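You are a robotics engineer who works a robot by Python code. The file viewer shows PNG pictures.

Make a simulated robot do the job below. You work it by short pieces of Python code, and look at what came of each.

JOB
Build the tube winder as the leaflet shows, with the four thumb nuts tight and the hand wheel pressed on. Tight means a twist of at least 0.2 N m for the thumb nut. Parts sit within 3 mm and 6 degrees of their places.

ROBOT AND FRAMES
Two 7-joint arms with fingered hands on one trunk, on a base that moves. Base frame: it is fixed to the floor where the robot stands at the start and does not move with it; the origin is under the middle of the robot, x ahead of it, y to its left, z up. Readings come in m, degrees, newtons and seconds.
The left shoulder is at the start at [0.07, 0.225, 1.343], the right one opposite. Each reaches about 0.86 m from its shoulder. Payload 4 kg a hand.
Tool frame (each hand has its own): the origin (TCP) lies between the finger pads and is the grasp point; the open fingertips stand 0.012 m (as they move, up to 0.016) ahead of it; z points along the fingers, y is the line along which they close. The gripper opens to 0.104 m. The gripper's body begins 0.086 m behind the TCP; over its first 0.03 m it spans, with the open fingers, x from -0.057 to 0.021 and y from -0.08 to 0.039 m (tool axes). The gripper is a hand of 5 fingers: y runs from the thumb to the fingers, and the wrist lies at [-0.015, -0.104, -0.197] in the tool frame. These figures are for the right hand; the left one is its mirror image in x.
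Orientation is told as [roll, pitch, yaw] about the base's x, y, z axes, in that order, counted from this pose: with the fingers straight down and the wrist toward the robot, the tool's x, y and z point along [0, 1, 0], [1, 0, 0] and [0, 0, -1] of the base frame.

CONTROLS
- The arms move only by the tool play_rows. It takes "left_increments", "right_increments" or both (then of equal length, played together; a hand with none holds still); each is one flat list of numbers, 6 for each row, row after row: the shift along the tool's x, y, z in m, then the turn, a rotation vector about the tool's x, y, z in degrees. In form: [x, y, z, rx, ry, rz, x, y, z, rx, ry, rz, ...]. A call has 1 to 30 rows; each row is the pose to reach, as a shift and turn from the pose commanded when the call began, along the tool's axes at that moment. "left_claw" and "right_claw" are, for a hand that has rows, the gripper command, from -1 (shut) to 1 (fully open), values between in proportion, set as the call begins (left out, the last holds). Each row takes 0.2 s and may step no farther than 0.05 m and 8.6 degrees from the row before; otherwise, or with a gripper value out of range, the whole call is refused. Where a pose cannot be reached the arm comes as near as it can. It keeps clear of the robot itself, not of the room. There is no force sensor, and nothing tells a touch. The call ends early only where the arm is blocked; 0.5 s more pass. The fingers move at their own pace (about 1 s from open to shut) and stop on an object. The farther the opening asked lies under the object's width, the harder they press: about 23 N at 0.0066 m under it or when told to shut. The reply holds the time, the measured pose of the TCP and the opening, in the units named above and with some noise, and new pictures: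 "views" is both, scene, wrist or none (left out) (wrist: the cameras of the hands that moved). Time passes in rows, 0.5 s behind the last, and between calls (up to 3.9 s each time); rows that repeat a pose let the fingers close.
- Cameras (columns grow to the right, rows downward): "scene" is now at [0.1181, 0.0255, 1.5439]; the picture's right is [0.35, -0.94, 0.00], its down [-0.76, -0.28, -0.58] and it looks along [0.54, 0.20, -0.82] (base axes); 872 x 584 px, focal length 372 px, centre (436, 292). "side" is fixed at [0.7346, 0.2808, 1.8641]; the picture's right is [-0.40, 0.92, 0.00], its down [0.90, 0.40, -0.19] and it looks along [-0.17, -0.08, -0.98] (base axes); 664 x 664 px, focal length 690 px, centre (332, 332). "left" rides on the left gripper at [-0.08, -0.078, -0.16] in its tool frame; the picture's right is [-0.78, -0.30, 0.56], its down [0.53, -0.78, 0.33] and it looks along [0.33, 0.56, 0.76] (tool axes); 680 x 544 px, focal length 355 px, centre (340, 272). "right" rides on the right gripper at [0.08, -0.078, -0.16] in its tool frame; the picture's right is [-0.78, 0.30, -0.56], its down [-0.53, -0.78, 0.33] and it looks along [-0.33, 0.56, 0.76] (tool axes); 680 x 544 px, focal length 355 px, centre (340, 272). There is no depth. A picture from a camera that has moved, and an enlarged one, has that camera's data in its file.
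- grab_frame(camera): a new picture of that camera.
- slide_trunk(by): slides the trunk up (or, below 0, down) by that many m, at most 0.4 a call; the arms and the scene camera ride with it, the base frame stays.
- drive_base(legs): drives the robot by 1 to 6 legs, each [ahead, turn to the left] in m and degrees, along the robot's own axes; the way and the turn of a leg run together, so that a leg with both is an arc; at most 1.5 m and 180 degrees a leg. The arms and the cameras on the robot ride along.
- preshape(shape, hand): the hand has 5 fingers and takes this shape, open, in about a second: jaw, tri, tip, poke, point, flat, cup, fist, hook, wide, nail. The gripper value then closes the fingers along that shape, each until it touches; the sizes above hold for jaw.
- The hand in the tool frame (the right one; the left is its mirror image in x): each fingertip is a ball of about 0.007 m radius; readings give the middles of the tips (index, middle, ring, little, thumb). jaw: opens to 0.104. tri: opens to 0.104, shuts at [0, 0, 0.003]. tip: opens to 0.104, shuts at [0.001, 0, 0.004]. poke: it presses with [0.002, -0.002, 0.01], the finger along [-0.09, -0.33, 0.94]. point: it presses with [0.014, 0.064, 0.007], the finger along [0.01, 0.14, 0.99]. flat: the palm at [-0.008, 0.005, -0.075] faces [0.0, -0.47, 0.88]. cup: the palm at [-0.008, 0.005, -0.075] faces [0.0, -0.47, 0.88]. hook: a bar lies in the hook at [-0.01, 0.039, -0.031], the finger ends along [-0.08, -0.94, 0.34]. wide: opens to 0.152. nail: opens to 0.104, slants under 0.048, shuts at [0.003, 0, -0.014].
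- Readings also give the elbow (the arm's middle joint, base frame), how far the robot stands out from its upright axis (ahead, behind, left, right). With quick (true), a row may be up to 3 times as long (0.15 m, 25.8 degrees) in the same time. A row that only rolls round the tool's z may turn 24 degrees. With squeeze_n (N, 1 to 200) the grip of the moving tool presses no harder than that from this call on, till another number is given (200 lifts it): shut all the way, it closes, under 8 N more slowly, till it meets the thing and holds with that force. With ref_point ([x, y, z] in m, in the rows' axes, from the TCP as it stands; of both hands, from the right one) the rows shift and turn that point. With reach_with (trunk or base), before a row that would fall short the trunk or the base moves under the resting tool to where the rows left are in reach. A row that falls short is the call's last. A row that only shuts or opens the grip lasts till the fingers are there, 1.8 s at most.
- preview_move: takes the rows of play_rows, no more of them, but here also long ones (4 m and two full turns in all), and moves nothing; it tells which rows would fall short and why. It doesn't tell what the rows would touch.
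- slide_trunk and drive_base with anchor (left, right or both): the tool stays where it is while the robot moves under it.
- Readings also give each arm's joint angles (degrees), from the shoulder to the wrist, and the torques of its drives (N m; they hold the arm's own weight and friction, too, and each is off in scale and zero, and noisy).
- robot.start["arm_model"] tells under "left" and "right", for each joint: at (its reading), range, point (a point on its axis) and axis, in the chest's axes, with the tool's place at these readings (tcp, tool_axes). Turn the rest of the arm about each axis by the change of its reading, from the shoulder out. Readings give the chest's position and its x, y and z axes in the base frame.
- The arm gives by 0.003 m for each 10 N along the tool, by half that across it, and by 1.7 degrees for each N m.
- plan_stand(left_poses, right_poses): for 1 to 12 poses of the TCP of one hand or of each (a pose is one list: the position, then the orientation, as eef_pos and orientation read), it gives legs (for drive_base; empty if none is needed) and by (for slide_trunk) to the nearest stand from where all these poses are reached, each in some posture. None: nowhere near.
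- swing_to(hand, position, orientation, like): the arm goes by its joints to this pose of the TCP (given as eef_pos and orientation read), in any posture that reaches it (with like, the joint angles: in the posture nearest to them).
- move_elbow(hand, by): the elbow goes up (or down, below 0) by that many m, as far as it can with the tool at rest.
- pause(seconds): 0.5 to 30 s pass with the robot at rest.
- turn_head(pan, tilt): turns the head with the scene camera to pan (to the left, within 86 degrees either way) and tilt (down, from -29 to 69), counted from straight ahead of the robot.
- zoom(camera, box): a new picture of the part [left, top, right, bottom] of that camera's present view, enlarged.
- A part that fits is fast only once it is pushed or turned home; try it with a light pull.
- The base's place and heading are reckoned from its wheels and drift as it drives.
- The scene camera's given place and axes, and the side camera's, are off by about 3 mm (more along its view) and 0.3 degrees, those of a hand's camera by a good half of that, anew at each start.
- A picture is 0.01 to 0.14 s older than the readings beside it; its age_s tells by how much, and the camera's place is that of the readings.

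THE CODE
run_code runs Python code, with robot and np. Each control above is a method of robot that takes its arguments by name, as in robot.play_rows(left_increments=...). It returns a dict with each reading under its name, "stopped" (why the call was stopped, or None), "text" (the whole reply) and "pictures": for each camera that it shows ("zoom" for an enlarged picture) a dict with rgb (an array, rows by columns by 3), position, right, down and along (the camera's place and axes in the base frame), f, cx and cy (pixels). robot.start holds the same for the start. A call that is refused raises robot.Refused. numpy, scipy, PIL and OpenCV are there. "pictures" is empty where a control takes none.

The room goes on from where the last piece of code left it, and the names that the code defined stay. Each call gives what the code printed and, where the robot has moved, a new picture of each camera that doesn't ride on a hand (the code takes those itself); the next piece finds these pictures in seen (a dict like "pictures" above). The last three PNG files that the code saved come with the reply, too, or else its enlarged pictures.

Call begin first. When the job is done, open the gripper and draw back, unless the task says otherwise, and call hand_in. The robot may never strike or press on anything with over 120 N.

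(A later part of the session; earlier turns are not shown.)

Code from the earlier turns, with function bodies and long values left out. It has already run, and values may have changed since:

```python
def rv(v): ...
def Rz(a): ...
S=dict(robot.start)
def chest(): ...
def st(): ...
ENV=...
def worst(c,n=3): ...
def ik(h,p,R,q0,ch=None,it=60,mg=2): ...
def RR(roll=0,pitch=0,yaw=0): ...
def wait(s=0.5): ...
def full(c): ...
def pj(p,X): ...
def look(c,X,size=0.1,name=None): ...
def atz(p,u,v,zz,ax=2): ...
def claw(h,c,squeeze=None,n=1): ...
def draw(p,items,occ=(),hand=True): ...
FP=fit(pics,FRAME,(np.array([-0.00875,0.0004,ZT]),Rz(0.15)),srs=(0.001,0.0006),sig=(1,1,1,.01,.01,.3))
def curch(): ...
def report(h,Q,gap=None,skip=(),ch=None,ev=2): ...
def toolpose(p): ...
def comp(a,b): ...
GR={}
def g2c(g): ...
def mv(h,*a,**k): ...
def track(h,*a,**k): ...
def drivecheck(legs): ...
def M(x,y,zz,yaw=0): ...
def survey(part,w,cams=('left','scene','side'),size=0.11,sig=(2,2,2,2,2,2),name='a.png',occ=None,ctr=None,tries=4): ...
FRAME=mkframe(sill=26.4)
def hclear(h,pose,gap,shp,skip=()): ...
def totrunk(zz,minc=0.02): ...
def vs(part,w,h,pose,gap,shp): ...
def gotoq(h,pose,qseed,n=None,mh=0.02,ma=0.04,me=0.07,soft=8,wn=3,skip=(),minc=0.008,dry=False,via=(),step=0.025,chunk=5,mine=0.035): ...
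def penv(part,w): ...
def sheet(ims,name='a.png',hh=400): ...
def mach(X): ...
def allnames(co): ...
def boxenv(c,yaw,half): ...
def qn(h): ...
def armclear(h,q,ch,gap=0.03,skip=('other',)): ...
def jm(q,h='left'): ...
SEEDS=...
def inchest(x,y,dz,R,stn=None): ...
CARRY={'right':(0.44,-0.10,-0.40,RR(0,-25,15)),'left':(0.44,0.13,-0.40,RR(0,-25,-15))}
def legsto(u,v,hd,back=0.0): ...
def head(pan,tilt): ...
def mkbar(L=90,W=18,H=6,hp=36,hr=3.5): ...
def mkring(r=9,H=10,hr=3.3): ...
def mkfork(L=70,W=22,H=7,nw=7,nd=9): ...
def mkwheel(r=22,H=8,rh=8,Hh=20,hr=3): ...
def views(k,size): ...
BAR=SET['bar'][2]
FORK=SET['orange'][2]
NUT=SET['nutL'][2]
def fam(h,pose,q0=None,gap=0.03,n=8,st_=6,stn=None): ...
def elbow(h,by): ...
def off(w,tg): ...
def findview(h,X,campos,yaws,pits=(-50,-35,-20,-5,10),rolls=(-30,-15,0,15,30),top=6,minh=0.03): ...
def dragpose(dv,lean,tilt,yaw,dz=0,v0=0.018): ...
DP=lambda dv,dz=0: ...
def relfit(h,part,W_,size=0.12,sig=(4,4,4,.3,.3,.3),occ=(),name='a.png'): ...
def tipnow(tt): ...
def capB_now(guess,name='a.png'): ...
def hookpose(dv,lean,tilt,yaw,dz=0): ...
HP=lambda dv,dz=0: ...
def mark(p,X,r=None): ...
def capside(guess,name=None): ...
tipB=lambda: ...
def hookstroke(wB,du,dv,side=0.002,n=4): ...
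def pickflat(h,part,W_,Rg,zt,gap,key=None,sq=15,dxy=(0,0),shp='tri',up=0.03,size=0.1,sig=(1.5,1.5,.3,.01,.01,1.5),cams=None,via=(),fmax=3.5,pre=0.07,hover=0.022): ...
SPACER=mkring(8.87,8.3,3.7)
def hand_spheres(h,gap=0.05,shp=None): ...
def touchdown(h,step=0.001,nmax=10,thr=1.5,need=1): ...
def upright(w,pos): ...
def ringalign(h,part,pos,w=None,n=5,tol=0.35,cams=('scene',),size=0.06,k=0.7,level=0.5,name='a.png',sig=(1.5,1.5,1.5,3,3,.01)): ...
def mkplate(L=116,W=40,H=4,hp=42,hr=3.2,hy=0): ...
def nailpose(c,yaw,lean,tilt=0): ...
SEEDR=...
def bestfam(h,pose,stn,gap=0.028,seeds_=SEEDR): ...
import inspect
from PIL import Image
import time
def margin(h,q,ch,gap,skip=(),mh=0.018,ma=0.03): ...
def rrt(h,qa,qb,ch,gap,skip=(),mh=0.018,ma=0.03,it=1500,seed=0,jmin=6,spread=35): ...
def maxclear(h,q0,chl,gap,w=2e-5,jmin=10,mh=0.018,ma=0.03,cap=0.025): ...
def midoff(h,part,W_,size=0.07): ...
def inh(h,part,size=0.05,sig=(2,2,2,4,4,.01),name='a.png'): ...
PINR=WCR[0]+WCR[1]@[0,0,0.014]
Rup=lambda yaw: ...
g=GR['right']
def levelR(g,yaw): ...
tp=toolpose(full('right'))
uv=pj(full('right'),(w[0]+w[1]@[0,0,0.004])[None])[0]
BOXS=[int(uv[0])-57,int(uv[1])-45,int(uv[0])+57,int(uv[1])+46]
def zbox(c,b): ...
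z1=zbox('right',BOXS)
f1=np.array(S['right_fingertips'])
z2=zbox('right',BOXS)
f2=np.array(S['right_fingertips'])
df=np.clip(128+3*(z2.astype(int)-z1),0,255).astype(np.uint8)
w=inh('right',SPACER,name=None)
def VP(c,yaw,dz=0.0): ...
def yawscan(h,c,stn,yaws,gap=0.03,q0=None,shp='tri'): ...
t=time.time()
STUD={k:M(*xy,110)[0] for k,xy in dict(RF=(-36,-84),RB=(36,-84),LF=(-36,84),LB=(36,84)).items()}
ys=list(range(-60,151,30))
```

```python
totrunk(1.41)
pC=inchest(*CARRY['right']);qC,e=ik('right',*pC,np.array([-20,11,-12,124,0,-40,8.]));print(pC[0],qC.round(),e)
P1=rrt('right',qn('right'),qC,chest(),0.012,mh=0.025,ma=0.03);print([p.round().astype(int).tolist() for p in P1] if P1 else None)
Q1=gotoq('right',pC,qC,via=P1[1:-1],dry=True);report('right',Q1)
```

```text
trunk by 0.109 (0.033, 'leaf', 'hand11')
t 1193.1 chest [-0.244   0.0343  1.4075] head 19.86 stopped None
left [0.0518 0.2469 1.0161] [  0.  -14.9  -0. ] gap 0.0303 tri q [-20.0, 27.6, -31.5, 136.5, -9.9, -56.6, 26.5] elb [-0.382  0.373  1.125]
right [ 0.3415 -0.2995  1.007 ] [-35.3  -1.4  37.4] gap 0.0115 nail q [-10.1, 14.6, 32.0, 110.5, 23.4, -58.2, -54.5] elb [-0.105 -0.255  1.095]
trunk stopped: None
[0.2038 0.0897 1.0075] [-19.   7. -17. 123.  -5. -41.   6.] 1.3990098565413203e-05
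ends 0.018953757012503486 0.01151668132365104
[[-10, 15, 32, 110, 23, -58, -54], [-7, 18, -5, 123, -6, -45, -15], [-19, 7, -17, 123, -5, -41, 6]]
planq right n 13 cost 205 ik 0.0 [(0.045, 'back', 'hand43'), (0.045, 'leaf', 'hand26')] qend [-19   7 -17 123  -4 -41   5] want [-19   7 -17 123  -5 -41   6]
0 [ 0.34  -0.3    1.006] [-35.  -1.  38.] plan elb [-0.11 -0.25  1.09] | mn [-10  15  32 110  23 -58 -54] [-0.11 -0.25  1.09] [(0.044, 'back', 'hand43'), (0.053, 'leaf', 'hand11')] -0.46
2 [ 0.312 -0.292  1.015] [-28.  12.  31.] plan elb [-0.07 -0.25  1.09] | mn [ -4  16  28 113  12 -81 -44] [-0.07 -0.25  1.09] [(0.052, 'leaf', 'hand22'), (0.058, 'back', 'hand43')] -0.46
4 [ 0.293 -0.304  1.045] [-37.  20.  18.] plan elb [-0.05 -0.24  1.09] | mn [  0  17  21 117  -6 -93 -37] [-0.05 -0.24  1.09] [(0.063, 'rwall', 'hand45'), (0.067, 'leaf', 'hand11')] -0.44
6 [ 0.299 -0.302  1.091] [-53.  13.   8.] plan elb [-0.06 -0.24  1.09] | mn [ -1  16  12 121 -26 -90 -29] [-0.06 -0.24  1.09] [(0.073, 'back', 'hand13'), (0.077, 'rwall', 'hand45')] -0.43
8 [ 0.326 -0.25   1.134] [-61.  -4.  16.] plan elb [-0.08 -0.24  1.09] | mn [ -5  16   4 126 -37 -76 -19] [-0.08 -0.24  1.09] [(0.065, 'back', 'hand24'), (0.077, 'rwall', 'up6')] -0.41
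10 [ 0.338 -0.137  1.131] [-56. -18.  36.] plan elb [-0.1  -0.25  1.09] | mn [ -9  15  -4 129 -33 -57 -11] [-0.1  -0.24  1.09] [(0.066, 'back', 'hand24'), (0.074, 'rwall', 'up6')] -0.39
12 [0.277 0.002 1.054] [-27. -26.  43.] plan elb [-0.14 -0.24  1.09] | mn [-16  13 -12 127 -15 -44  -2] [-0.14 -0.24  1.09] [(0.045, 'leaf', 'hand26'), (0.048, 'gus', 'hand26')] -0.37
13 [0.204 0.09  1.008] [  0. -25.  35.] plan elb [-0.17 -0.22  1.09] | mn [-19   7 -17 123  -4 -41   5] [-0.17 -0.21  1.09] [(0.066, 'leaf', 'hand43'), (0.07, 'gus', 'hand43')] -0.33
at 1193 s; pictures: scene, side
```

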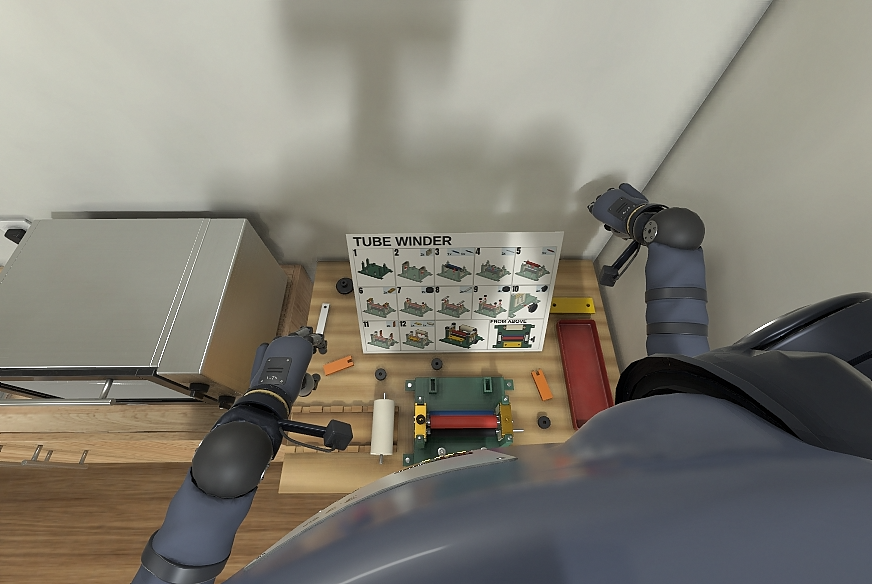

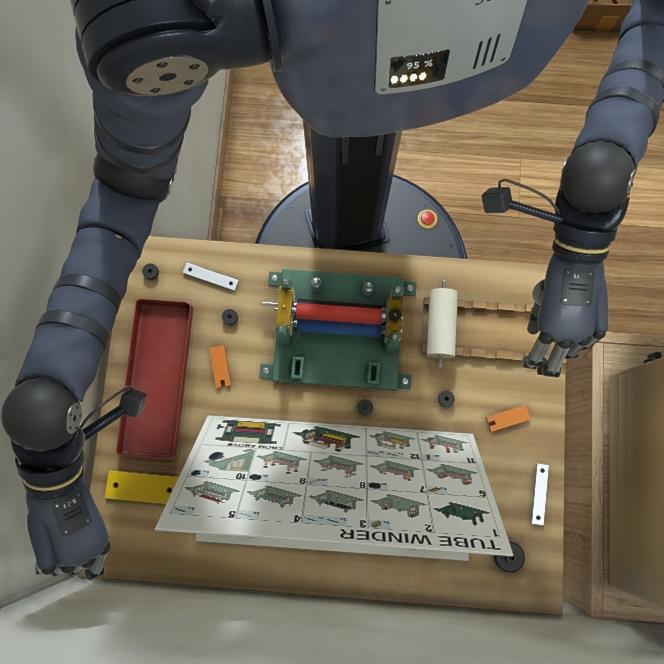

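```python
track('right',Q1,chunk=4,v=False,mine=0.03);st();w=inh('right',SPACER)
L=legsto(-0.37,0.11,5);print(L,drivecheck(L))
```

```text
t 1206.2 chest [-0.2442  0.0346  1.4079] head 19.86 stopped None
left [0.0517 0.2471 1.0162] [  0.  -14.9  -0. ] gap 0.0303 tri q [-20.1, 27.6, -31.5, 136.4, -9.9, -56.5, 26.5] elb [-0.385  0.371  1.124]
right [0.2043 0.0895 1.0078] [  0.  -24.9  34.9] gap 0.0114 nail q [-17.4, 11.6, -20.6, 123.1, -7.6, -41.7, 13.3] elb [-0.156 -0.236  1.093]
gfit [ 194.2   95.2 1011.9] [ 32.65  44.94 -43.96] scores [0.63, 0.62, 0.61, 0.58, 0.58] final 0.63
inh [10.4 -2.4 -6.5] axis [-0.689 -0.125 -0.714] moved [ 0.7 -0.   0.2] [-3.9 -0.  -0. ] gap 0.0114
ends [-0.37    0.11    1.4079] 5.0 {'left': (0.116, 'oven', 'up6'), 'right': (0.049, 'rwall', 'hand43')}
[[0.0, -50.82], [-0.1467, 0.0], [0.0, 35.95]] 0.049
at 1206 s; pictures: scene, side, a.png
```

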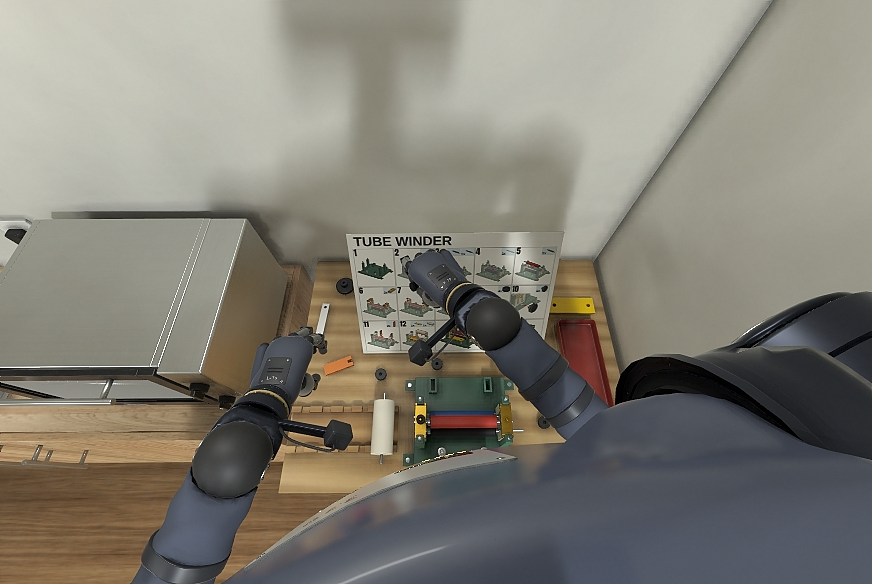

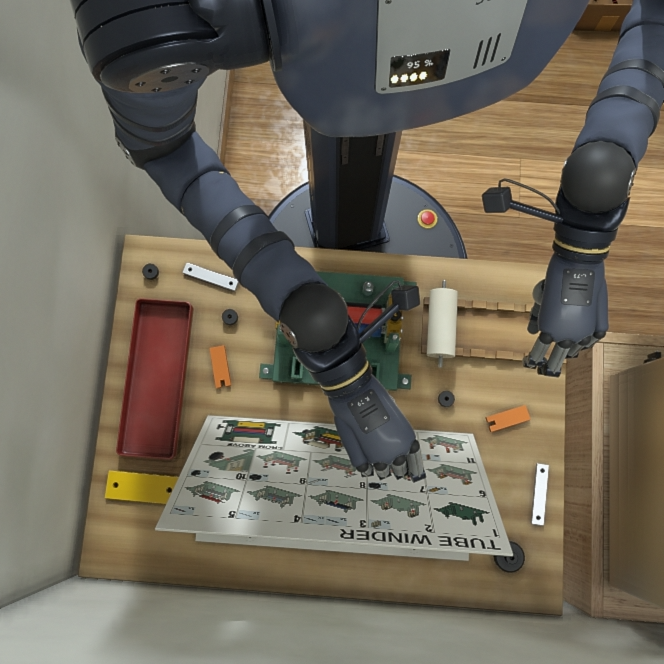

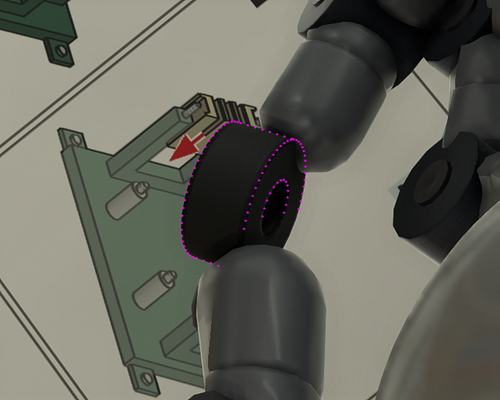

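```python
g=GR['right'];q0=qn('right');res=[]
spots={'plate70':M(72,0,12)[0],'plate70r':M(72,-15,12)[0],'plate70l':M(72,15,12)[0],'t1':np.array([0.12,-0.03,0.759]),'t2':np.array([0.115,-0.145,0.759]),'t3':np.array([0.06,0.15,0.759]),'t4':np.array([0.03,-0.14,0.759])}
for k,c in spots.items():
  for yaw in (-30,0,20,40,60,80):
    R=levelR(g,yaw);pose=(c-R@g[0],R)
    hc=worst(hclear('right',pose,0.026,'nail',('table','other','plate')),2)
    if hc[0][0]<0.004: continue
    q,e=ik('right',*pose,q0,chest());print(k,yaw,hc,q.round().astype(int).tolist(),round(e,4),armclear('right',q,chest()))
```

```text
plate70 -30 [(0.005, 'postL', 2), (0.0111, 'blue', 17)] [-4, -21, -10, 59, -67, -90, 65] 0.0 (-0.1, 'torso', 'up5')
plate70r -30 [(0.0045, 'postL', 2), (0.0111, 'blue', 17)] [-6, -20, -8, 62, -68, -89, 63] 0.0 (-0.098, 'torso', 'up5')
plate70l -30 [(0.01, 'postL', 2), (0.0111, 'blue', 17)] [-1, -21, -13, 56, -65, -92, 67] 0.0 (-0.098, 'torso', 'up5')
t2 60 [(0.0114, 'postR', 3), (0.0175, 'capR', 3)] [-34, 7, -3, 88, -54, -8, 1] 0.0 (0.021, 'torso', 'up3')
t2 80 [(0.0167, 'socks', 22), (0.0188, 'postR', 11)] [-33, 23, -12, 86, -35, 1, -14] 0.0 (-0.004, 'rwall', 'up6')
at 1206 s; pictures: none, as the robot has not moved
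```

```python
for k in ('plate70','plate70l','plate70r'):
  c=spots[k]
  for yaw in (20,40,60,80):
   for lean in (0,15):
    pose=nailpose(c,yaw,lean)
    hc=worst(hclear('right',pose,0.028,'nail',('table','other','plate')),2)
    q,e=ik('right',*pose,q0,chest());print(k,yaw,lean,hc,q.round().astype(int).tolist(),round(e,4),armclear('right',q,chest()),bestfam('right',pose,curch())[1:])
```

```text
plate70 20 0 [(0.0, 'blue', 17), (0.0066, 'postR', 7)] [-32, -1, -11, 94, -23, -28, 24] 0.0 (-0.01, 'torso', 'up5') ([-24, 18, -33, 95, -34, -39, 58], (0.041, 'rwall', 'up6'))
plate70 20 15 [(-0.0011, 'blue', 17), (0.0087, 'red', 15)] [-33, -14, -6, 92, -53, -29, 28] 0.0 (-0.07, 'torso', 'up5') ([-15, 20, -49, 92, -43, -60, 67], (0.049, 'rwall', 'up6'))
plate70 40 0 [(0.0077, 'blue', 17), (0.0118, 'socks', 45)] [-26, 16, -24, 95, -6, -28, 13] 0.0 (0.042, 'rwall', 'up6') ([-27, 16, -23, 95, -4, -28, 11], (0.041, 'torso', 'up3'))
plate70 40 15 [(0.0046, 'blue', 18), (0.0126, 'socks', 25)] [-31, 3, -17, 94, -32, -28, 13] 0.0 (0.006, 'torso', 'up3') ([-24, 17, -34, 94, -39, -38, 37], (0.042, 'torso', 'up3'))
plate70 60 0 [(0.0088, 'socks', 25), (0.0124, 'postR', 2)] [-16, 31, -40, 93, 13, -25, 2] 0.0 (-0.008, 'rwall', 'up6') ([-25, 15, -17, 93, 30, -32, -38], (0.039, 'torso', 'up3'))
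plate70 60 15 [(0.006, 'socks', 25), (0.0146, 'blue', 18)] [-25, 20, -30, 95, -14, -26, 1] 0.0 (0.03, 'rwall', 'up6') ([-27, 16, -25, 95, -8, -25, -9], (0.041, 'torso', 'up3'))
plate70 80 0 [(-0.0003, 'socks', 17), (0.0231, 'postR', 2)] [3, 42, -63, 91, 35, -19, -15] 0.0 (-0.022, 'rwall', 'up6') ([-20, 17, -17, 91, 46, -43, -64], (0.046, 'torso', 'up3'))
plate70 80 15 [(0.0005, 'socks', 17), (0.012, 'postR', 2)] [-13, 34, -47, 94, 3, -21, -9] 0.0 (-0.016, 'rwall', 'up6') ([-26, 16, -20, 94, 32, -29, -62], (0.042, 'rwall', 'up6'))
plate70l 20 0 [(0.0, 'blue', 17), (0.0124, 'red', 15)] [-31, -3, -11, 94, -25, -28, 24] 0.0 (-0.021, 'torso', 'up5') ([-22, 17, -35, 94, -35, -41, 60], (0.043, 'torso', 'up3'))
plate70l 20 15 [(-0.0011, 'blue', 17), (0.0087, 'red', 15)] [-32, -16, -7, 90, -55, -29, 29] 0.0 (-0.078, 'torso', 'up5') ([-10, 21, -56, 90, -40, -64, 71], (0.051, 'torso', 'up3'))
plate70l 40 0 [(0.0031, 'socks', 24), (0.0077, 'blue', 17)] [-25, 14, -24, 94, -7, -29, 13] 0.0 (0.037, 'torso', 'up3') ([-24, 17, -28, 94, -10, -29, 20], (0.043, 'rwall', 'up6'))
plate70l 40 15 [(0.0008, 'socks', 25), (0.0046, 'blue', 18)] [-30, 1, -18, 93, -34, -29, 13] 0.0 (-0.0, 'torso', 'up5') ([-21, 18, -39, 93, -40, -41, 42], (0.045, 'torso', 'up3'))
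plate70l 60 0 [(-0.0053, 'socks', 24), (0.0164, 'postR', 2)] [-15, 29, -40, 93, 12, -26, 2] 0.0 (0.003, 'rwall', 'up6') ([-23, 17, -23, 93, 25, -31, -28], (0.044, 'rwall', 'up6'))
plate70l 60 15 [(-0.0066, 'socks', 24), (0.0145, 'blue', 18)] [-24, 18, -30, 94, -15, -27, 1] 0.0 (0.041, 'rwall', 'up6') ([-24, 17, -29, 94, -14, -27, -1], (0.043, 'torso', 'up3'))
plate70l 80 0 [(-0.0098, 'socks', 24), (0.0208, 'nutB', 36)] [3, 39, -62, 90, 34, -21, -14] 0.0 (-0.012, 'rwall', 'up6') ([-19, 18, -20, 90, 45, -42, -60], (0.047, 'torso', 'up3'))
plate70l 80 15 [(-0.0102, 'socks', 24), (0.0172, 'postR', 2)] [-12, 32, -48, 93, 2, -23, -9] 0.0 (-0.006, 'rwall', 'up6') ([-24, 16, -22, 93, 28, -29, -58], (0.041, 'torso', 'up3'))
plate70r 20 0 [(-0.0049, 'postR', 7), (-0.0, 'blue', 17)] [-33, 1, -11, 95, -21, -27, 23] 0.0 (-0.0, 'torso', 'up5') ([-27, 16, -28, 95, -32, -35, 53], (0.041, 'rwall', 'up6'))
plate70r 20 15 [(-0.0012, 'blue', 17), (0.0087, 'red', 15)] [-33, -12, -6, 93, -50, -28, 27] 0.0 (-0.061, 'torso', 'up5') ([-20, 18, -42, 93, -45, -55, 63], (0.046, 'rwall', 'up6'))
plate70r 40 0 [(0.0061, 'postR', 6), (0.0067, 'socks', 38)] [-27, 18, -23, 95, -4, -27, 13] 0.0 (0.03, 'rwall', 'up6') ([-28, 16, -20, 95, -1, -26, 7], (0.039, 'rwall', 'up6'))
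plate70r 40 15 [(0.0047, 'blue', 18), (0.0121, 'postR', 7)] [-32, 5, -17, 95, -31, -27, 13] 0.0 (0.012, 'torso', 'up3') ([-27, 17, -30, 95, -38, -35, 35], (0.042, 'rwall', 'up6'))
plate70r 60 0 [(0.0037, 'socks', 20), (0.011, 'postR', 5)] [-16, 33, -39, 94, 14, -23, 1] 0.0 (-0.019, 'rwall', 'up6') ([-26, 16, -16, 94, 33, -32, -40], (0.04, 'rwall', 'up6'))
plate70r 60 15 [(0.0054, 'socks', 20), (0.0119, 'postR', 2)] [-26, 22, -29, 95, -13, -25, 2] 0.0 (0.018, 'rwall', 'up6') ([-29, 15, -21, 95, -2, -23, -18], (0.039, 'torso', 'up3'))
plate70r 80 0 [(-0.0069, 'socks', 17), (0.0126, 'postR', 5)] [3, 44, -64, 91, 36, -17, -15] 0.0 (-0.031, 'rwall', 'up6') ([-22, 14, -11, 91, 48, -46, -70], (0.04, 'torso', 'up3'))
plate70r 80 15 [(-0.006, 'socks', 17), (0.0081, 'postR', 5)] [-14, 36, -46, 94, 4, -20, -9] 0.0 (-0.026, 'rwall', 'up6') ([-27, 16, -17, 94, 36, -29, -67], (0.038, 'rwall', 'up6'))
at 1206 s; pictures: none, as the robot has not moved
```

```python
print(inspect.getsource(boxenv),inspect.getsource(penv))
I3=np.eye(3)
WnR1=survey(NUT,(np.array([-0.0055,-0.175,0.759]),I3),cams=('scene','side'),size=0.08,sig=(3,3,.3,.01,.01,.01),name=None)
ims=[draw(p,[(NUT,WnR1)]) for p in survey.pics]
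WnR2=survey(NUT,(np.array([-0.072,-0.3145,0.759]),I3),cams=('side',),size=0.08,sig=(3,3,.3,.01,.01,.01),name=None)
ims+=[draw(p,[(NUT,WnR2)]) for p in survey.pics]
ps_=full('side')
def pose2(p,a,b,zz):
    A_,B_=atz(p,*a,zz),atz(p,*b,zz);d=B_-A_;return np.array([*(A_+B_)[:2]/2,0.759]),Rz(np.degrees(np.arctan2(d[1],d[0])))
WoR=pose2(ps_,(217,346),(224,388),0.767);WbR=pose2(ps_,(184,268),(237,285),0.765);print(WoR,WbR)
WoR=survey(FORK,WoR,cams=('side',),size=0.11,sig=(3,3,.3,.01,.01,3),name=None);ims+=[draw(p,[(FORK,WoR)]) for p in survey.pics]
sheet(ims,'a.png')
```

```text
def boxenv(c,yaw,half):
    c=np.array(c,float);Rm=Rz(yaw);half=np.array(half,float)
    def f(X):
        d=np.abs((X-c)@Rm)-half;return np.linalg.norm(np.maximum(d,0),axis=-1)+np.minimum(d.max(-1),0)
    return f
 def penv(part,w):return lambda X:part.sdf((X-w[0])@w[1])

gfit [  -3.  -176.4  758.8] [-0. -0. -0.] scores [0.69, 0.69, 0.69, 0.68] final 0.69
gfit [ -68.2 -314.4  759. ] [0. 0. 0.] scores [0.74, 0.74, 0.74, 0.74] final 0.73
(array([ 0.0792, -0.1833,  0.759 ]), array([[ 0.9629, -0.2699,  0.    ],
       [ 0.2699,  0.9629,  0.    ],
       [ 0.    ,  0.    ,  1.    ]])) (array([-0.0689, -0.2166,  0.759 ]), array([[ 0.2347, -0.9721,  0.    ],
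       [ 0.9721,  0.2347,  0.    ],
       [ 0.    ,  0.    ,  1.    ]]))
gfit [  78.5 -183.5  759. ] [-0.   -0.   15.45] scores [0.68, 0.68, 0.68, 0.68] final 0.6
at 1206 s; pictures: a.png
```

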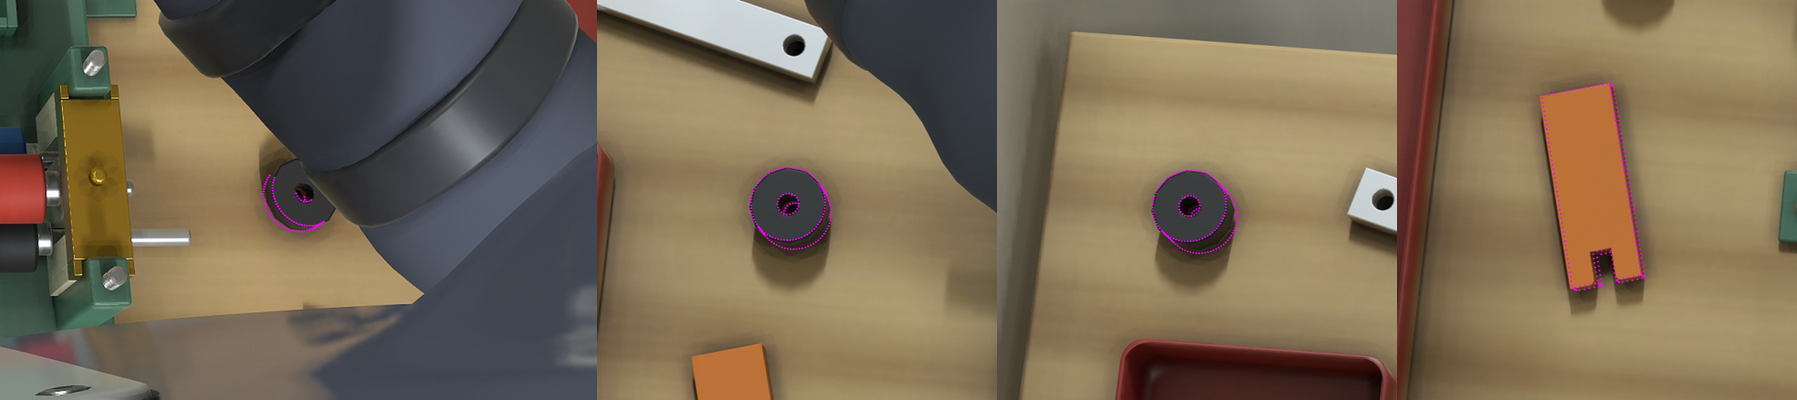

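```python
ENV['nutR1']=penv(NUT,WnR1);ENV['nutR2']=penv(NUT,WnR2);ENV['orangeR']=penv(FORK,WoR);ENV['barR']=penv(BAR,WbR)
ENV['tabs']=lambda X:np.minimum.reduce([boxenv(M(sx,sy,3)[0],0,[0.012,0.012,0.007])(X) for sx in(88,-62) for sy in(112,-112)])
res=[]
for u in np.arange(0.02,0.135,0.01):
  for v in np.arange(-0.21,0.17,0.01):
    m=mach(np.array([u,v,0.759]));zz=0.771 if (m[0]<92 and abs(m[1])<85) else 0.759
    c=np.array([u,v,zz])
    own=min(f(np.array([c+[0,0,0.005]]))[0] for k,f in ENV.items() if k not in('table','other')+(('plate',) if zz>0.76 else ()))
    if own<0.016:continue
    for yaw in range(0,121,15):
        pose=nailpose(c,yaw,0);hc=worst(hclear('right',pose,0.028,'nail',('table','other')+(('plate',) if zz>0.76 else ())),1)[0]
        res.append((hc[0],round(u,3),round(v,3),zz,yaw,hc[1:],round(own,3)))
res.sort(reverse=True)
for r_ in res[:14]:print(r_,bestfam('right',nailpose(r_[1:4],r_[4],0),curch())[1:])
```

```text
(0.014, np.float64(0.08), np.float64(0.01), 0.771, 30, ('nutB', 27), np.float64(0.04)) ([-22, 18, -30, 94, -21, -33, 39], (0.044, 'rwall', 'up6'))
(0.0136, np.float64(0.07), np.float64(0.0), 0.771, 45, ('postR', 2), np.float64(0.05)) ([-26, 16, -21, 94, 6, -28, -2], (0.043, 'rwall', 'up6'))
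(0.0131, np.float64(0.08), np.float64(0.01), 0.771, 15, ('socks', 45), np.float64(0.04)) ([-20, 19, -37, 93, -35, -45, 67], (0.045, 'rwall', 'up6'))
(0.0127, np.float64(0.08), np.float64(0.02), 0.771, 0, ('blue', 17), np.float64(0.03)) ([-9, 22, -54, 91, -35, -64, 92], (0.051, 'rwall', 'up6'))
(0.0127, np.float64(0.08), np.float64(0.01), 0.771, 45, ('nutB', 27), np.float64(0.04)) ([-23, 18, -25, 93, 3, -29, 4], (0.042, 'rwall', 'up6'))
(0.0124, np.float64(0.08), np.float64(0.0), 0.771, 30, ('socks', 45), np.float64(0.05)) ([-24, 17, -26, 94, -19, -32, 35], (0.043, 'torso', 'up3'))
(0.0115, np.float64(0.08), np.float64(0.01), 0.771, 0, ('socks', 46), np.float64(0.04)) ([-14, 20, -47, 92, -37, -60, 87], (0.05, 'torso', 'up3'))
(0.0114, np.float64(0.08), np.float64(0.02), 0.771, 15, ('nutB', 27), np.float64(0.03)) ([-18, 18, -39, 92, -35, -46, 68], (0.047, 'torso', 'up3'))
(0.0112, np.float64(0.1), np.float64(-0.14), 0.759, 15, ('orangeR', 38), np.float64(0.019)) ([-34, 13, -2, 93, -2, -22, 19], (0.037, 'rwall', 'up6'))
(0.0112, np.float64(0.03), np.float64(-0.17), 0.759, 75, ('orangeR', 38), np.float64(0.018)) ([-34, 12, 14, 88, 66, -55, -98], (0.037, 'torso', 'up3'))
(0.0108, np.float64(0.09), np.float64(-0.14), 0.759, 30, ('tabs', 26), np.float64(0.017)) ([-35, 14, 2, 92, 33, -22, -26], (0.035, 'rwall', 'up6'))
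(0.0107, np.float64(0.08), np.float64(0.0), 0.771, 45, ('socks', 17), np.float64(0.05)) ([-24, 17, -21, 94, 7, -28, -2], (0.044, 'rwall', 'up6'))
(0.0104, np.float64(0.1), np.float64(-0.14), 0.759, 0, ('orangeR', 39), np.float64(0.019)) ([-34, 13, -7, 93, -27, -30, 56], (0.038, 'torso', 'up3'))
(0.0101, np.float64(0.09), np.float64(-0.14), 0.759, 15, ('orangeR', 39), np.float64(0.017)) ([-35, 13, -2, 93, -3, -21, 19], (0.036, 'torso', 'up3'))
at 1206 s; pictures: none, as the robot has not moved
```

```python
g=GR['right'];Rd=nailpose([0,0,0],42,10)[1]
def lowpt(g,R,r=0.00887):
    a=R@g[1][:,2];d=np.array([0,0,-1.]);d=d-a*(d@a);d/=np.linalg.norm(d);return R@g[0]+r*d,d
lp,dd=lowpt(g,Rd);hd_=-np.array([dd[0],dd[1],0]);hd_/=np.linalg.norm(hd_)
cF=np.array([0.071,0.005,M(0,0,12)[0][2]]);pD=cF-0.00887*hd_-lp;print(pD,lp,hd_)
print(worst(hclear('right',(pD,Rd),0.028,'nail',('table','other')),4))
mv('right',pD+[0,0,0.11],Rd,step=0.008,astep=1.5);w=inh('right',SPACER);i1=inh.im
mv('right',pD+[0,0,0.02],Rd,step=0.008,astep=1.5);w=inh('right',SPACER);sheet([i1,inh.im],'a.png')
```

```text
[ 0.0812 -0.0032  0.7705] [-0.0058  0.0005 -0.0004] [-0.4894  0.872  -0.    ]
[(0.0067, 'plate', 26), (0.0176, 'socks', 17), (0.0203, 'blue', 17), (0.0205, 'nutB', 24)]
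right [ 0.0813 -0.0032  0.8804] [-10.   0.  42.] err [ 1.1  0.  -0.8] [0.15 0.13 0.2 ] gap 0.0114 q [-32  16 -23 120 -14 -48   9] [(0.032, 'rwall', 'up6'), (0.056, 'postR', 'hand17')]
gfit [ 71.6   3.8 884.3] [  0.83  34.84 -59.75] scores [0.63, 0.63, 0.63, 0.63, 0.63] final 0.62
inh [10.2 -2.1 -5.9] axis [-0.689 -0.133 -0.712] moved [-0.2  0.3  0.7] [-0.5  0.1  0.1] gap 0.0114
right [ 0.081  -0.0032  0.7904] [-10.  -0.  42.] err [-1.3  0.7 -0.7] [ 0.14 -0.01  0.1 ] gap 0.011 q [-28  13 -23 100 -18 -34  12] [(0.025, 'plate', 'hand26'), (0.028, 'blue', 'hand17')]
gfit [ 71.8   5.8 793.5] [  8.92  33.38 -55.22] scores [0.69, 0.69, 0.69, 0.69, 0.68] final 0.69
inh [11.2 -1.5 -5.7] axis [-0.653 -0.223 -0.724] moved [0.9 0.6 0.2] [-6.2 -2.6  1.1] gap 0.011
at 1214 s; pictures: scene, side, a.png
```

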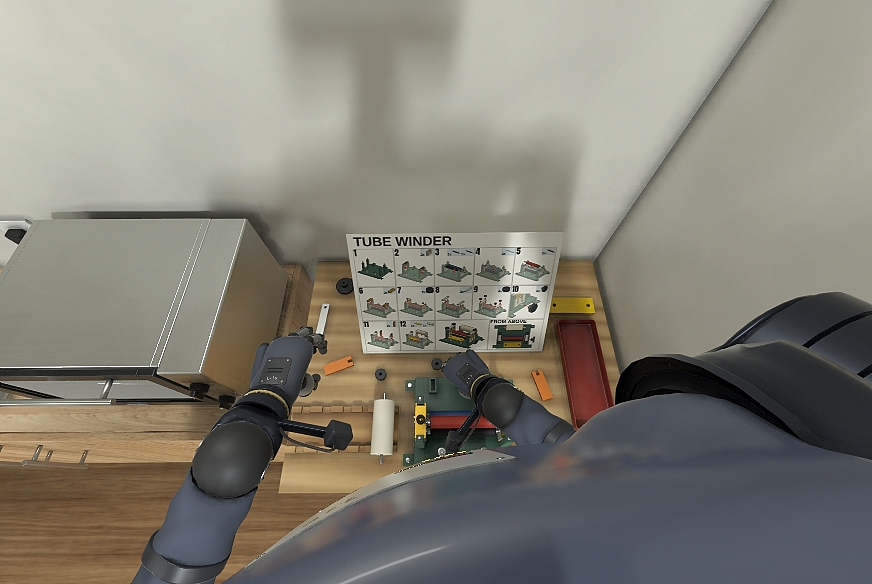

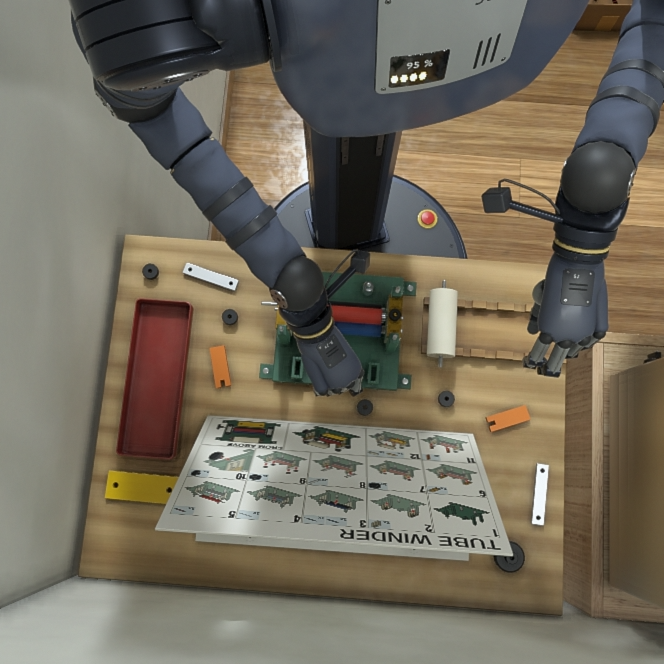

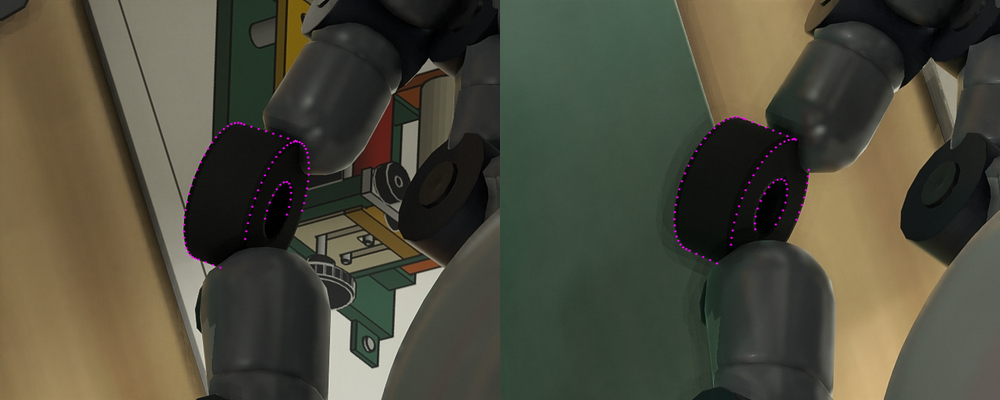

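```python
mv('right',d=[-0.001,0,-0.0195],step=0.005,free=False,check=False);w=inh('right',SPACER);i1=inh.im
claw('right',g2c(0.028),squeeze=5,n=4);print(S['right_finger_gap'])
p=look('right',cF,0.08);Image.fromarray(p['rgb']).save('b.png')
```

```text
right [ 0.08   -0.0032  0.7709] [-10.  -0.  42.] err [-1.1 -0.9  1.5] [ 0.13 -0.01  0.09] gap 0.011 q [-27  12 -22  96 -20 -31  13] [(0.008, 'plate', 'hand26'), (0.02, 'table', 'hand26')]
gfit [ 72.5   5.5 774.6] [  5.6   28.36 -56.82] scores [0.53, 0.53, 0.52, 0.52, 0.52] final 0.52
inh [10.4 -0.8 -4.3] axis [-0.596 -0.17  -0.785] moved [-0.8  0.7  1.4] [ 3.5 -4.5 -0.6] gap 0.011
0.0274
at 1217 s; pictures: scene, side, a.png, b.png
```

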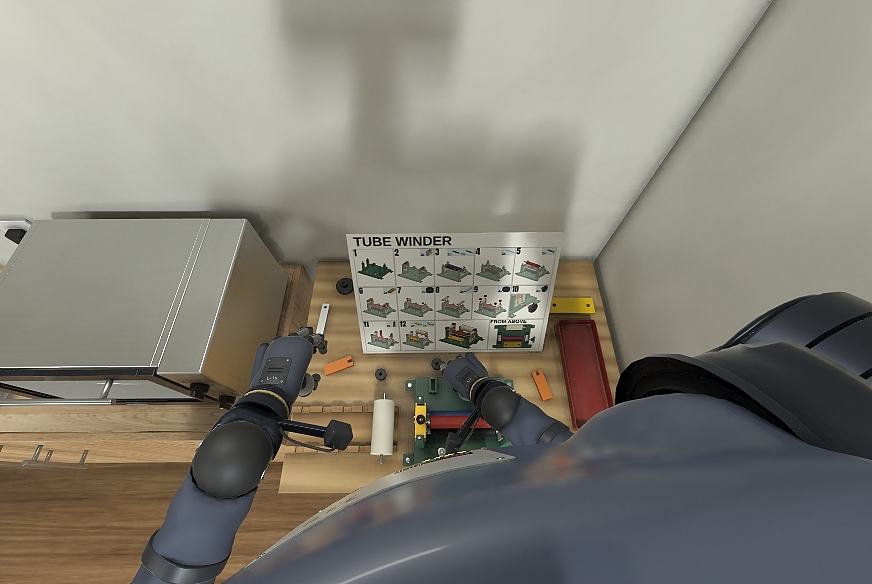

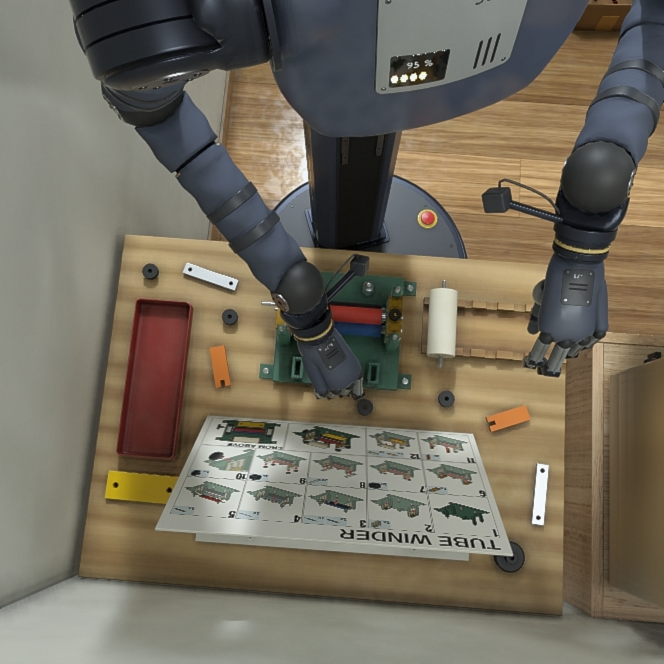

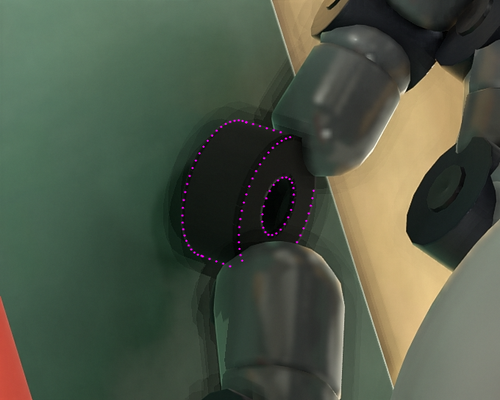

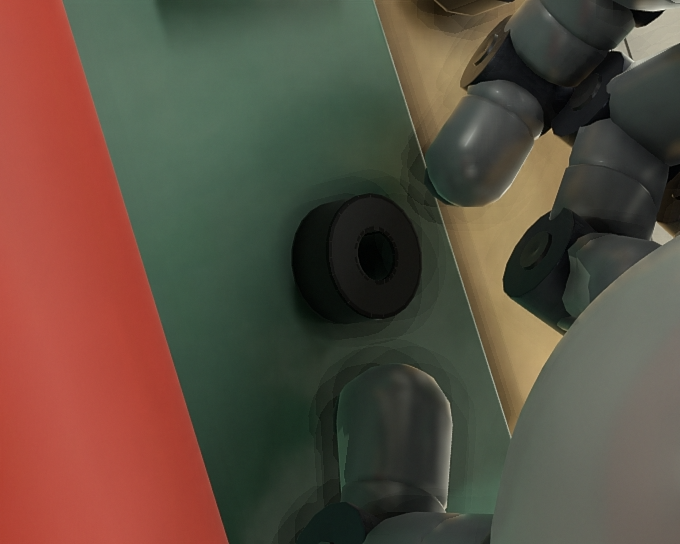

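```python
WsP=survey(SPACER,(np.array([0.072,0.006,cF[2]]),I3),cams=('right',),size=0.06,sig=(3,3,.4,.01,.01,.01),occ=[],name=None)
mv('right',d=[0,0,0.06],step=0.015)
for yaw in range(15,166,15):
    pose=nailpose(PINR,yaw,0);print(yaw,vs(FRAME,FP,'right',pose,0.014,'nail')[:2],vs(FRAME,FP,'right',pose,0.026,'nail')[:1],bestfam('right',pose,curch()),bestfam('right',pose,(-0.37,0.11,1.41,5)))
```

```text
gfit [ 70.5   7.4 770.2] [ 0. -0.  0.] scores [0.65, 0.65, 0.65, 0.65] final 0.65
right [ 0.0799 -0.0031  0.8309] [-10.  -0.  42.] err [-0.8  0.5  0.3] [0.13 0.13 0.19] gap 0.0274 q [-30  15 -23 109 -16 -40  11] [(0.041, 'postR', 'hand17'), (0.043, 'red', 'hand17')]
15 [(29, -3.0), (20, -1.2)] [(27, -3.9)] (40, [-53, 10, -12, 116, -31, -30, 41], (0.027, 'torso', 'up3')) (65, [-25, 22, -12, 107, 8, -41, 11], (0.06, 'torso', 'up3'))
30 [(29, -3.8), (36, 1.5)] [(29, -3.8)] (41, [-53, 10, -7, 116, -2, -25, 4], (0.028, 'rwall', 'up6')) (65, [-24, 20, -6, 105, 28, -43, -21], (0.055, 'torso', 'up3'))
45 [(36, -6.3), (39, 1.9)] [(36, -6.3)] (41, [-52, 9, -2, 115, 28, -30, -36], (0.027, 'torso', 'up3')) (65, [-21, 21, -4, 102, 43, -49, -43], (0.059, 'torso', 'up3'))
60 [(39, -6.1), (36, -1.4)] [(39, -6.1)] (44, [-49, 10, 2, 115, 43, -40, -59], (0.029, 'torso', 'up3')) (65, [-17, 19, -1, 98, 51, -60, -63], (0.055, 'torso', 'up3'))
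75 [(39, -4.2), (38, 0.3)] [(39, -4.2)] (44, [-45, 10, 4, 113, 49, -52, -75], (0.029, 'torso', 'up3')) (65, [-13, 22, -4, 94, 57, -67, -75], (0.062, 'torso', 'up3'))
90 [(38, -3.9), (39, 4.2)] [(38, -3.9)] (48, [-41, 12, 4, 112, 51, -63, -85], (0.033, 'rwall', 'up6')) (65, [-8, 21, -4, 90, 58, -78, -88], (0.06, 'torso', 'up3'))
105 [(38, -0.1), (41, 5.0)] [(38, -0.1)] (51, [-36, 12, 4, 110, 51, -74, -95], (0.036, 'torso', 'up3')) (65, [-3, 19, -4, 86, 56, -88, -100], (0.054, 'torso', 'up3'))
120 [(38, 7.3), (41, 9.0)] [(38, 7.3)] (51, [-31, 14, 1, 108, 50, -83, -103], (0.036, 'rwall', 'up6')) (65, [2, 22, -11, 82, 57, -93, -109], (0.06, 'torso', 'up3'))
135 [(27, 7.8), (20, 8.3)] [(26, 7.9)] (55, [-27, 14, -2, 107, 46, -92, -112], (0.04, 'torso', 'up3')) (65, [7, 23, -19, 79, 58, -97, -118], (0.065, 'torso', 'up3'))
150 [(20, 2.4), (27, 2.4)] [(27, 1.3)] (57, [-23, 15, -7, 105, 43, -99, -120], (0.042, 'torso', 'up3')) (65, [14, 27, -32, 77, 61, -98, -125], (0.076, 'rwall', 'up6'))
165 [(17, -3.1), (25, -1.0)] [(27, -4.0)] (60, [63, 40, -137, 104, 99, -29, -100], (0.05, 'rwall', 'up6')) (65, [20, 29, -45, 75, 64, -99, -133], (0.071, 'rwall', 'up6'))
at 1219 s; pictures: scene, side, 3896_zoom.png, 3897_zoom.png, 3899_zoom.png
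```

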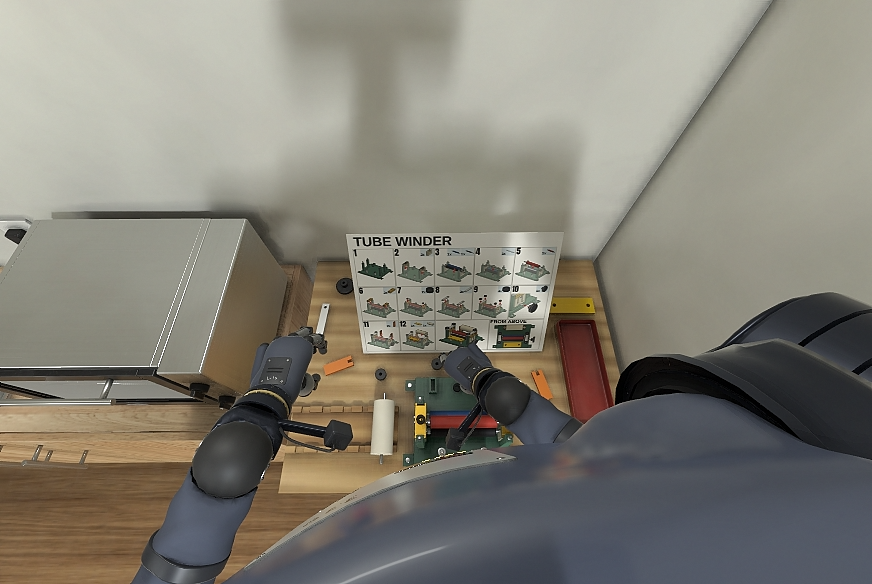

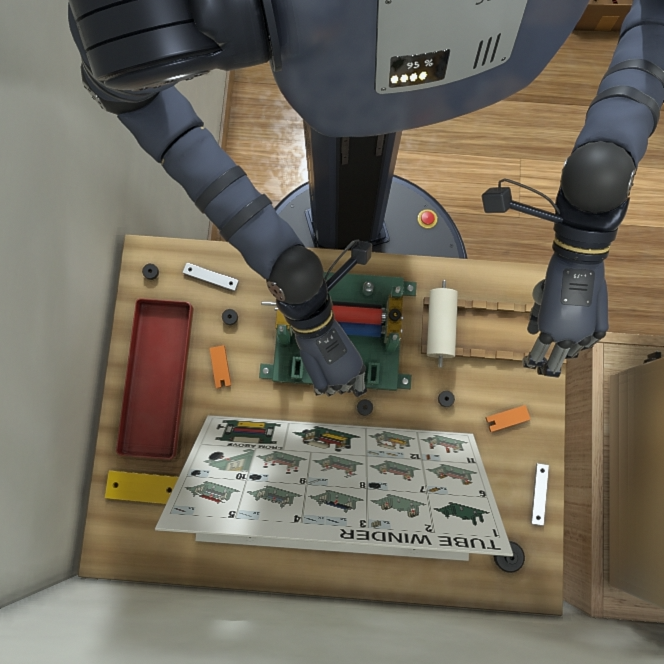

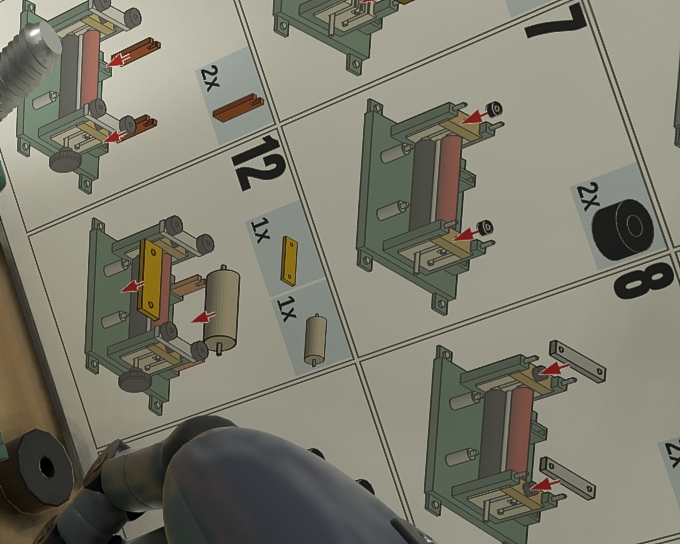

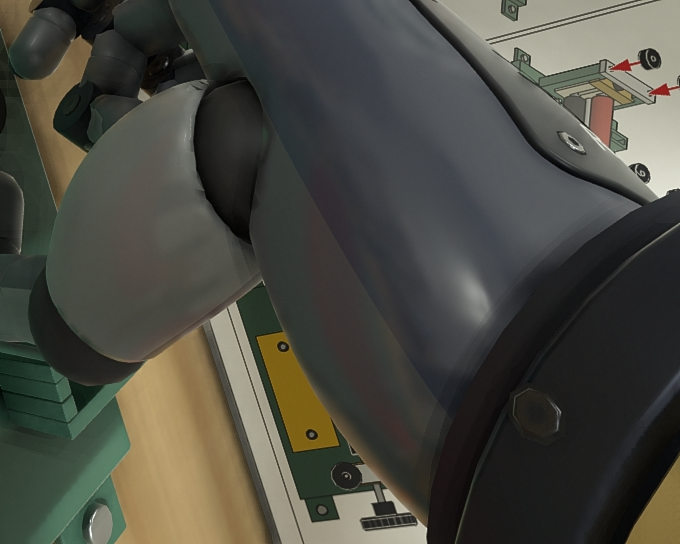

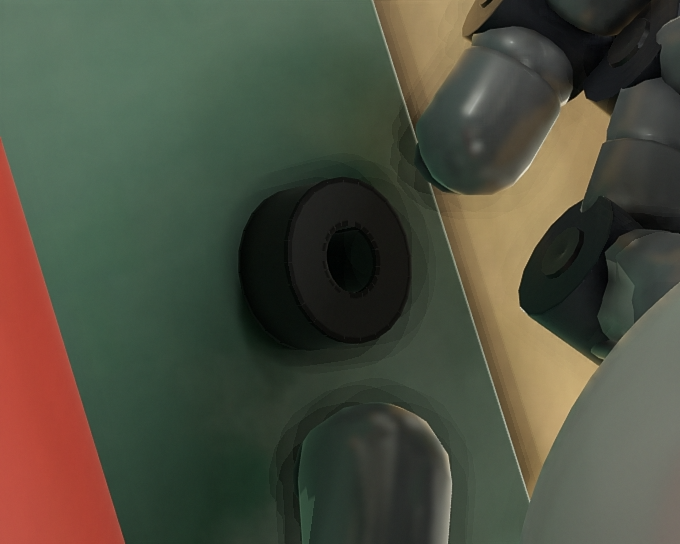

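```python
WsP=(np.array([WsP[0][0],WsP[0][1],cF[2]]),I3)
for yaw in (40,45,50,55):print(yaw,worst(hclear('right',nailpose(WsP[0],yaw,0),0.026,'nail',('table','other','plate')),3))
PG=nailpose(WsP[0],46,0);claw('right',g2c(0.026),n=3)
mv('right',PG[0]+[0,0,0.014],PG[1],step=0.012,minc=0.003)
d=midoff('right',SPACER,WsP)
mv('right',d=[-d[0],-d[1],0.0145-d[2]],step=0.004,free=False,check=False,v=False)
d=midoff('right',SPACER,WsP)
```

```text
40 [(0.0134, 'socks', 25), (0.0154, 'blue', 17), (0.0167, 'postR', 2)]
45 [(0.0104, 'socks', 25), (0.0152, 'postR', 2), (0.0176, 'nutB', 24)]
50 [(0.0078, 'socks', 25), (0.0143, 'postR', 2), (0.0188, 'nutB', 24)]
55 [(0.0056, 'socks', 25), (0.0144, 'postR', 2), (0.0204, 'nutB', 24)]
right [0.0728 0.0054 0.778 ] [-0. -0. 46.] err [ 0.9  0.4 -0.5] [ 0.07 -0.21  0.1 ] gap 0.0266 q [-23  21 -28  97   0 -30  10] [(0.013, 'socks', 'hand24'), (0.016, 'plate', 'hand26')]
gfit [ 70.5   7.5 770.1] [ 0.05 -0.03  0.  ] scores [0.72, 0.72, 0.72, 0.72, 0.72, 0.71] final 0.71
true-cmd [-0.5  1.7 -0.2]
mid-part [-0.2 -0.1 22.4] tool [  0.1  -0.  -22.4] [ 0.8  0.3 -0.4]
gfit [ 70.5   7.4 770.1] [0.03 0.03 0.  ] scores [0.68, 0.68, 0.68, 0.68, 0.68, 0.68] final 0.67
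true-cmd [-0.7  2.   0.2]
mid-part [-0.2  0.3 14.9] tool [  0.4   0.2 -14.9] [0.1 0.1 0.4]
at 1222 s; pictures: scene, side, a.png
```

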